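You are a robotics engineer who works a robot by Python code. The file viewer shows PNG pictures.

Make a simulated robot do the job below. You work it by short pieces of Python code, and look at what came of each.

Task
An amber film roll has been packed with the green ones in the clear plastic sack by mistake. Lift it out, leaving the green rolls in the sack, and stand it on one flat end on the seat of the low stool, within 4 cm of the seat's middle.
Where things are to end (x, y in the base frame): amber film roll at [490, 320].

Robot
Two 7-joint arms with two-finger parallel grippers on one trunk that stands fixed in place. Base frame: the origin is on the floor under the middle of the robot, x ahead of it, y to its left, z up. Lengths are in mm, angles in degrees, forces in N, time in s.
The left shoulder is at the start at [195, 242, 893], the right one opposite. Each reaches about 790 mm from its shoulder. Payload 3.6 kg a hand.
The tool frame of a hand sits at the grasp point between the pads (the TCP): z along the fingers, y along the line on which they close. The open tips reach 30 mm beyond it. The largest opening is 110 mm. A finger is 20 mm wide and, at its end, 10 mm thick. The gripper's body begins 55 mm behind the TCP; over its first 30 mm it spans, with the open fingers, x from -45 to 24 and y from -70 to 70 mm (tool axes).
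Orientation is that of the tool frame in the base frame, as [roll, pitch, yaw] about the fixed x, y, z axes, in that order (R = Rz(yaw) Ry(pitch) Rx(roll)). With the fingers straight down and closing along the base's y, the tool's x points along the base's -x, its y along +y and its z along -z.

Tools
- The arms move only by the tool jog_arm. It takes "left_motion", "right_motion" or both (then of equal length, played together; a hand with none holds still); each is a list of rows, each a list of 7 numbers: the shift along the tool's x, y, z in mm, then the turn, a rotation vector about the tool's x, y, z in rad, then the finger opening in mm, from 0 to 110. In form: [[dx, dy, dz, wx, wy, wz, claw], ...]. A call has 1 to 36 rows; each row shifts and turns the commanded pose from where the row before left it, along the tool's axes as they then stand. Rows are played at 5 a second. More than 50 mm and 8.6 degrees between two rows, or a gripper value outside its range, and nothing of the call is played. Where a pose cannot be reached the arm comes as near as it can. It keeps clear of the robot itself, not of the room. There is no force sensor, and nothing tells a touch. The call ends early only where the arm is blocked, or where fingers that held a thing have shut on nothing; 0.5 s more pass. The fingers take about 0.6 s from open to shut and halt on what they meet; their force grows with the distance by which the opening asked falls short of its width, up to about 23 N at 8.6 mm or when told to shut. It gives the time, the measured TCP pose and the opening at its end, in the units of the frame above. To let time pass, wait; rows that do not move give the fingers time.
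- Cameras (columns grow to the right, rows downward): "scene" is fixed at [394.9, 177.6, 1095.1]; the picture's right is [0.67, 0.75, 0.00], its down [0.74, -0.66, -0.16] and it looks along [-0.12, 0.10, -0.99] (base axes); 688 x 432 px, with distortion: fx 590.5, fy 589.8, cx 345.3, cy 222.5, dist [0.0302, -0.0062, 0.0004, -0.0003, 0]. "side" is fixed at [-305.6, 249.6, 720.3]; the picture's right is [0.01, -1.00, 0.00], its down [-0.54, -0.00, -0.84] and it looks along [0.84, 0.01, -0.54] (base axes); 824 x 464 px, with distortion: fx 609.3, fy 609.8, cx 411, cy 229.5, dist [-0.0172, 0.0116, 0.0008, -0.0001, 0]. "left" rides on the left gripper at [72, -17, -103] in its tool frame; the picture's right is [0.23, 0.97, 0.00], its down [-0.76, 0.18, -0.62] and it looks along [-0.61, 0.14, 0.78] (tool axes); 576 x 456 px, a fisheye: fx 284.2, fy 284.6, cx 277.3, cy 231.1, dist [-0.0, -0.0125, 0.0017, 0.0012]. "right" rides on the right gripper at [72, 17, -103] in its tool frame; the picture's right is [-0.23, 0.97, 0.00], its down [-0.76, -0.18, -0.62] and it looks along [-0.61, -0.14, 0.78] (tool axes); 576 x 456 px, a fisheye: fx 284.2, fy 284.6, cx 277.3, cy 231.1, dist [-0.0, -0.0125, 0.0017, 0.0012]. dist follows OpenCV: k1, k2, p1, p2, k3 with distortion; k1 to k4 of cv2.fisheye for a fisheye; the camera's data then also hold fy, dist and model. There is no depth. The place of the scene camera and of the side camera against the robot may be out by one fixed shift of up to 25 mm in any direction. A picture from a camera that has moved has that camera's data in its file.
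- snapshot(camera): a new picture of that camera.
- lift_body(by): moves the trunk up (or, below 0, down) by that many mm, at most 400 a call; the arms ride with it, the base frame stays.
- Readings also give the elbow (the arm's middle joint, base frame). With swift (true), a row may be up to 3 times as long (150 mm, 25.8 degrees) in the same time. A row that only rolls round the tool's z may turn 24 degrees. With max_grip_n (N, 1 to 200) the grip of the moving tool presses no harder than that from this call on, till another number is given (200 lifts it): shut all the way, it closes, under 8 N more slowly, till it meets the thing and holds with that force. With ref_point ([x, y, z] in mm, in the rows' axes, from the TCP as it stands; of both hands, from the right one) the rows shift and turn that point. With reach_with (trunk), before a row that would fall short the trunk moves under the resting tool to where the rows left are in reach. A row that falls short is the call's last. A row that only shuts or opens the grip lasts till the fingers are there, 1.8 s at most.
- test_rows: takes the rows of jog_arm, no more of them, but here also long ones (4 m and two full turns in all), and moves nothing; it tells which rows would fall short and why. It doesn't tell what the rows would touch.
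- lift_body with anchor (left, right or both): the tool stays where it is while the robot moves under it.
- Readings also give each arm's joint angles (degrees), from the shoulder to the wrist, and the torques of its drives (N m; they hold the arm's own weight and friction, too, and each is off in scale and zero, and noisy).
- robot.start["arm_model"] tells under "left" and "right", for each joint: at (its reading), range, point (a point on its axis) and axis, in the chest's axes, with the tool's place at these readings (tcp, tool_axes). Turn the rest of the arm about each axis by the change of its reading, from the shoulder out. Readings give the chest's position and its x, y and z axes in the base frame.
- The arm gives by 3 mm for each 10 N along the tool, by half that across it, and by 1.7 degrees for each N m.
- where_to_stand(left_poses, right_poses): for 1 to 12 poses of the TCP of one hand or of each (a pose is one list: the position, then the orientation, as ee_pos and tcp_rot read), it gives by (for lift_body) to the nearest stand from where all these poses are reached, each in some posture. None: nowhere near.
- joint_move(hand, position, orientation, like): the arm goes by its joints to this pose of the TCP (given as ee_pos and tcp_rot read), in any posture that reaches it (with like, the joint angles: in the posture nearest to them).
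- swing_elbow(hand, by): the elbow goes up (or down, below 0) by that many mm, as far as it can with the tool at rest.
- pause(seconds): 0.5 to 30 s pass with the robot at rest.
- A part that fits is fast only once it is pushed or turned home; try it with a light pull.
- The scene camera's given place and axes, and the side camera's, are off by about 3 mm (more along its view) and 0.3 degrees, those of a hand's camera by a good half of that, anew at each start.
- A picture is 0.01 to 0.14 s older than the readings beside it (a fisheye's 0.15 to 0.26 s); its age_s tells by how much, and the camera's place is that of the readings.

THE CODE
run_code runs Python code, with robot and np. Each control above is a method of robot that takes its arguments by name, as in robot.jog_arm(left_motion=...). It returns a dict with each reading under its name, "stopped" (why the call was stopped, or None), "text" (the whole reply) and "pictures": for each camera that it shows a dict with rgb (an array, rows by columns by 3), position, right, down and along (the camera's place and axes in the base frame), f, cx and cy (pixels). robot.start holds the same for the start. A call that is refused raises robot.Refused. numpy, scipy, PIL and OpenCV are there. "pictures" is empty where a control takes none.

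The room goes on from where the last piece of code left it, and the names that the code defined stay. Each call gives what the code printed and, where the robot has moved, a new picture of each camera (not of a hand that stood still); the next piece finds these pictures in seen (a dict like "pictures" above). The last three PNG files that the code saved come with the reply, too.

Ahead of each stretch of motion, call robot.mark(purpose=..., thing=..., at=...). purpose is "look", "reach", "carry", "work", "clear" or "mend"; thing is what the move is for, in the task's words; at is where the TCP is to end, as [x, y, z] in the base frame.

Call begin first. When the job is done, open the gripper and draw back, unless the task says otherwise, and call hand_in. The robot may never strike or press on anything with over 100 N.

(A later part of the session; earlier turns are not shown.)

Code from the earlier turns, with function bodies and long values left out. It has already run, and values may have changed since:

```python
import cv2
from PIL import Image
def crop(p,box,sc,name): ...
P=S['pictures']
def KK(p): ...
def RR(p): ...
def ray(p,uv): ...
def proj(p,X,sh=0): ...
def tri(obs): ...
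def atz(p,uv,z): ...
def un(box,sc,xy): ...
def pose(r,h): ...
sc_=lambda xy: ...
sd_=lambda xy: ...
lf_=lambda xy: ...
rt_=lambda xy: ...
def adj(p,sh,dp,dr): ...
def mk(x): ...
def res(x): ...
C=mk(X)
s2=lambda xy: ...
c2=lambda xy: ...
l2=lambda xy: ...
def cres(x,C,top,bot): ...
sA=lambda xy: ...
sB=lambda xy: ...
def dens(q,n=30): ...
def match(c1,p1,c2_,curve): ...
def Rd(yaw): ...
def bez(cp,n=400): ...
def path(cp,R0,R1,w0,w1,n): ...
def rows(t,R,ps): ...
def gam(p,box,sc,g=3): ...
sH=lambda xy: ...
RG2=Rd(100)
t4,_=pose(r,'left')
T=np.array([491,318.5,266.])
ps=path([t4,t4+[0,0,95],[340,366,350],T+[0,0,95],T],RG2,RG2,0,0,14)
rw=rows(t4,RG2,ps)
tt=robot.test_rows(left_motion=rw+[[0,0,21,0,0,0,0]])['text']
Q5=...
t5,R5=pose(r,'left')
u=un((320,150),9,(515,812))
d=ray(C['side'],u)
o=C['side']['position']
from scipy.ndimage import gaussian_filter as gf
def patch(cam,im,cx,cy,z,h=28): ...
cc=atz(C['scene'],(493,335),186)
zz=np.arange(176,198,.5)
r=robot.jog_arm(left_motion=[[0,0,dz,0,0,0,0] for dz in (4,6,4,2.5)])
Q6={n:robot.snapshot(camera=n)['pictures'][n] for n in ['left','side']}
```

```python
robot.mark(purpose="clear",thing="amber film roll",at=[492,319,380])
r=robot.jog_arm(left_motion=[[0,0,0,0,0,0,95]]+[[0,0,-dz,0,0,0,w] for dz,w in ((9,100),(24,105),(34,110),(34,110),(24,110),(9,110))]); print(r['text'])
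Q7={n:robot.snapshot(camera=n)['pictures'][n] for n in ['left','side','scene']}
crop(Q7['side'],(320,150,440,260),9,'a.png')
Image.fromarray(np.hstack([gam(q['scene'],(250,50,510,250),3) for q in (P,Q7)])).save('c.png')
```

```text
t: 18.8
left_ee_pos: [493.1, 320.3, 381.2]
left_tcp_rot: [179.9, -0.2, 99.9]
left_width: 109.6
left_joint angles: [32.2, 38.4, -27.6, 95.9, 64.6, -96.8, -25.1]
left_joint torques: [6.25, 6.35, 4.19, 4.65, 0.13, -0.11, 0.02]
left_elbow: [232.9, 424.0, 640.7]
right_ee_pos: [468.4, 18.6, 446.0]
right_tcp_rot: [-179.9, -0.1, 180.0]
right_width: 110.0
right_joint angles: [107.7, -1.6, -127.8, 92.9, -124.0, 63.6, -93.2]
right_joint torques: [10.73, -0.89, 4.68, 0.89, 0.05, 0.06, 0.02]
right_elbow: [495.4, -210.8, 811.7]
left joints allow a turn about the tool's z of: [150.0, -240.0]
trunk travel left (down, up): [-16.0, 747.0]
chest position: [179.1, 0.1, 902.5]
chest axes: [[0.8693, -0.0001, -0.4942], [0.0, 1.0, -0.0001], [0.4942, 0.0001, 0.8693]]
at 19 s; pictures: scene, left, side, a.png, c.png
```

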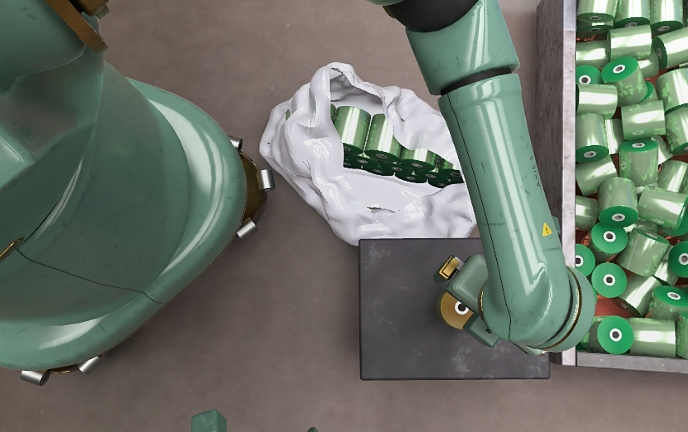

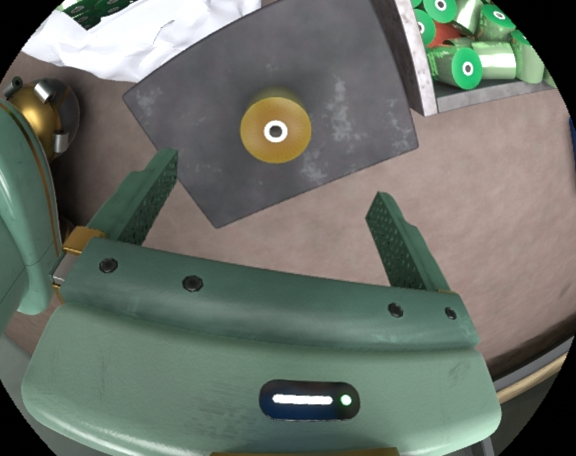

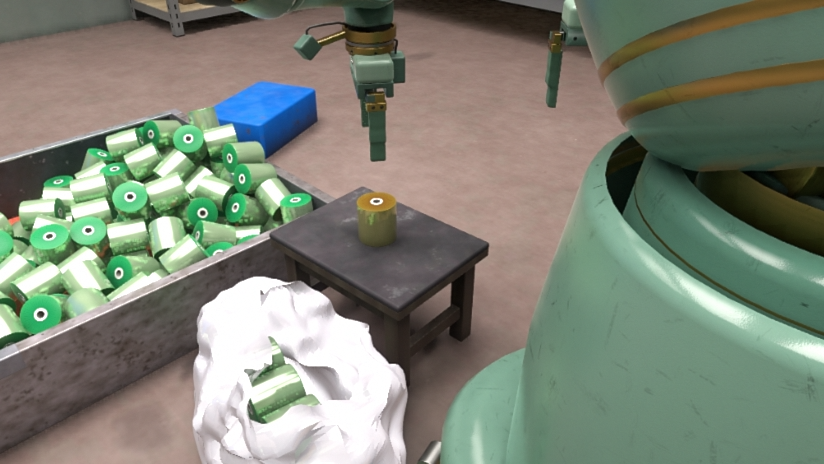

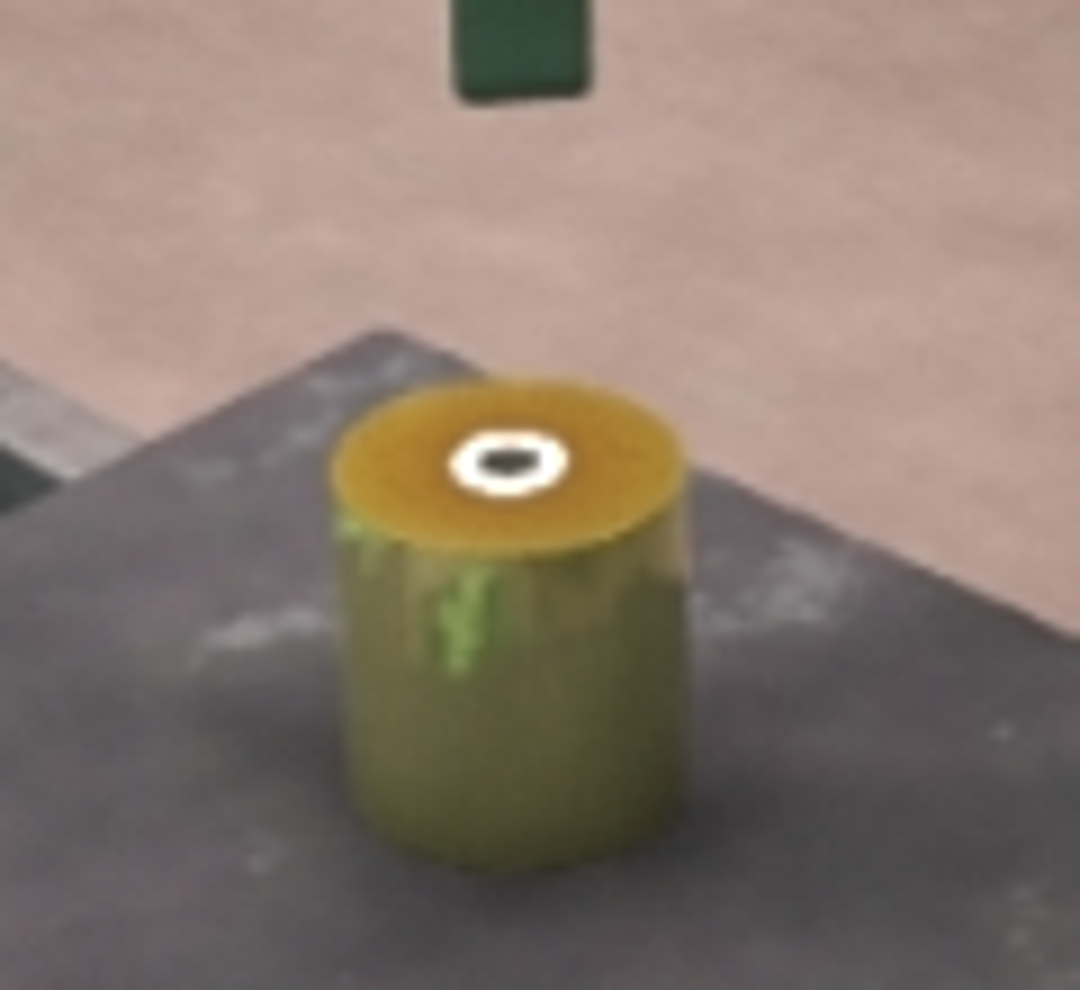

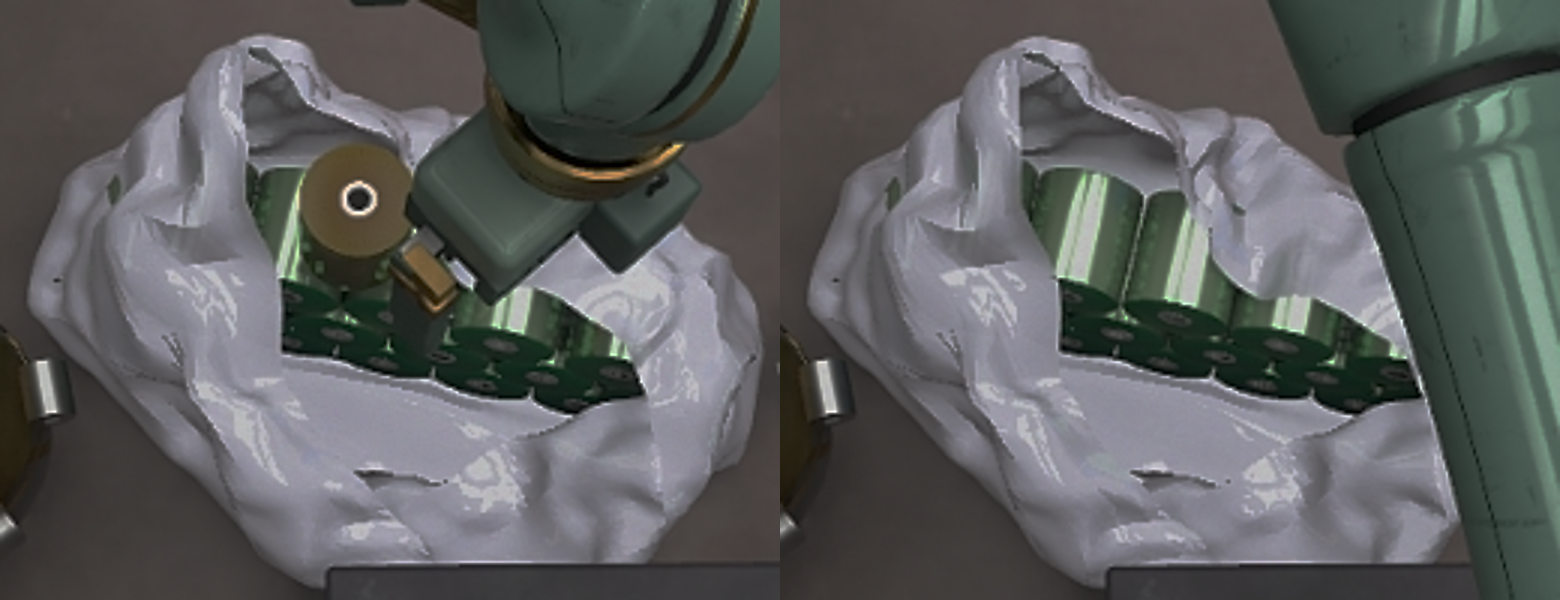

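```python
print(tri([(C['side'],un((320,150),9,(509,461))),(C['scene'],(460.5,308)),(Q7['left'],(275,131))]))
```

```text
(array([492.77, 316.57, 252.15]), [np.float64(1.1), np.float64(1.2), np.float64(0.2)])
at 19 s; pictures: none, as the robot has not moved
```

Request:
hand_in()

```text
Handed in.
```

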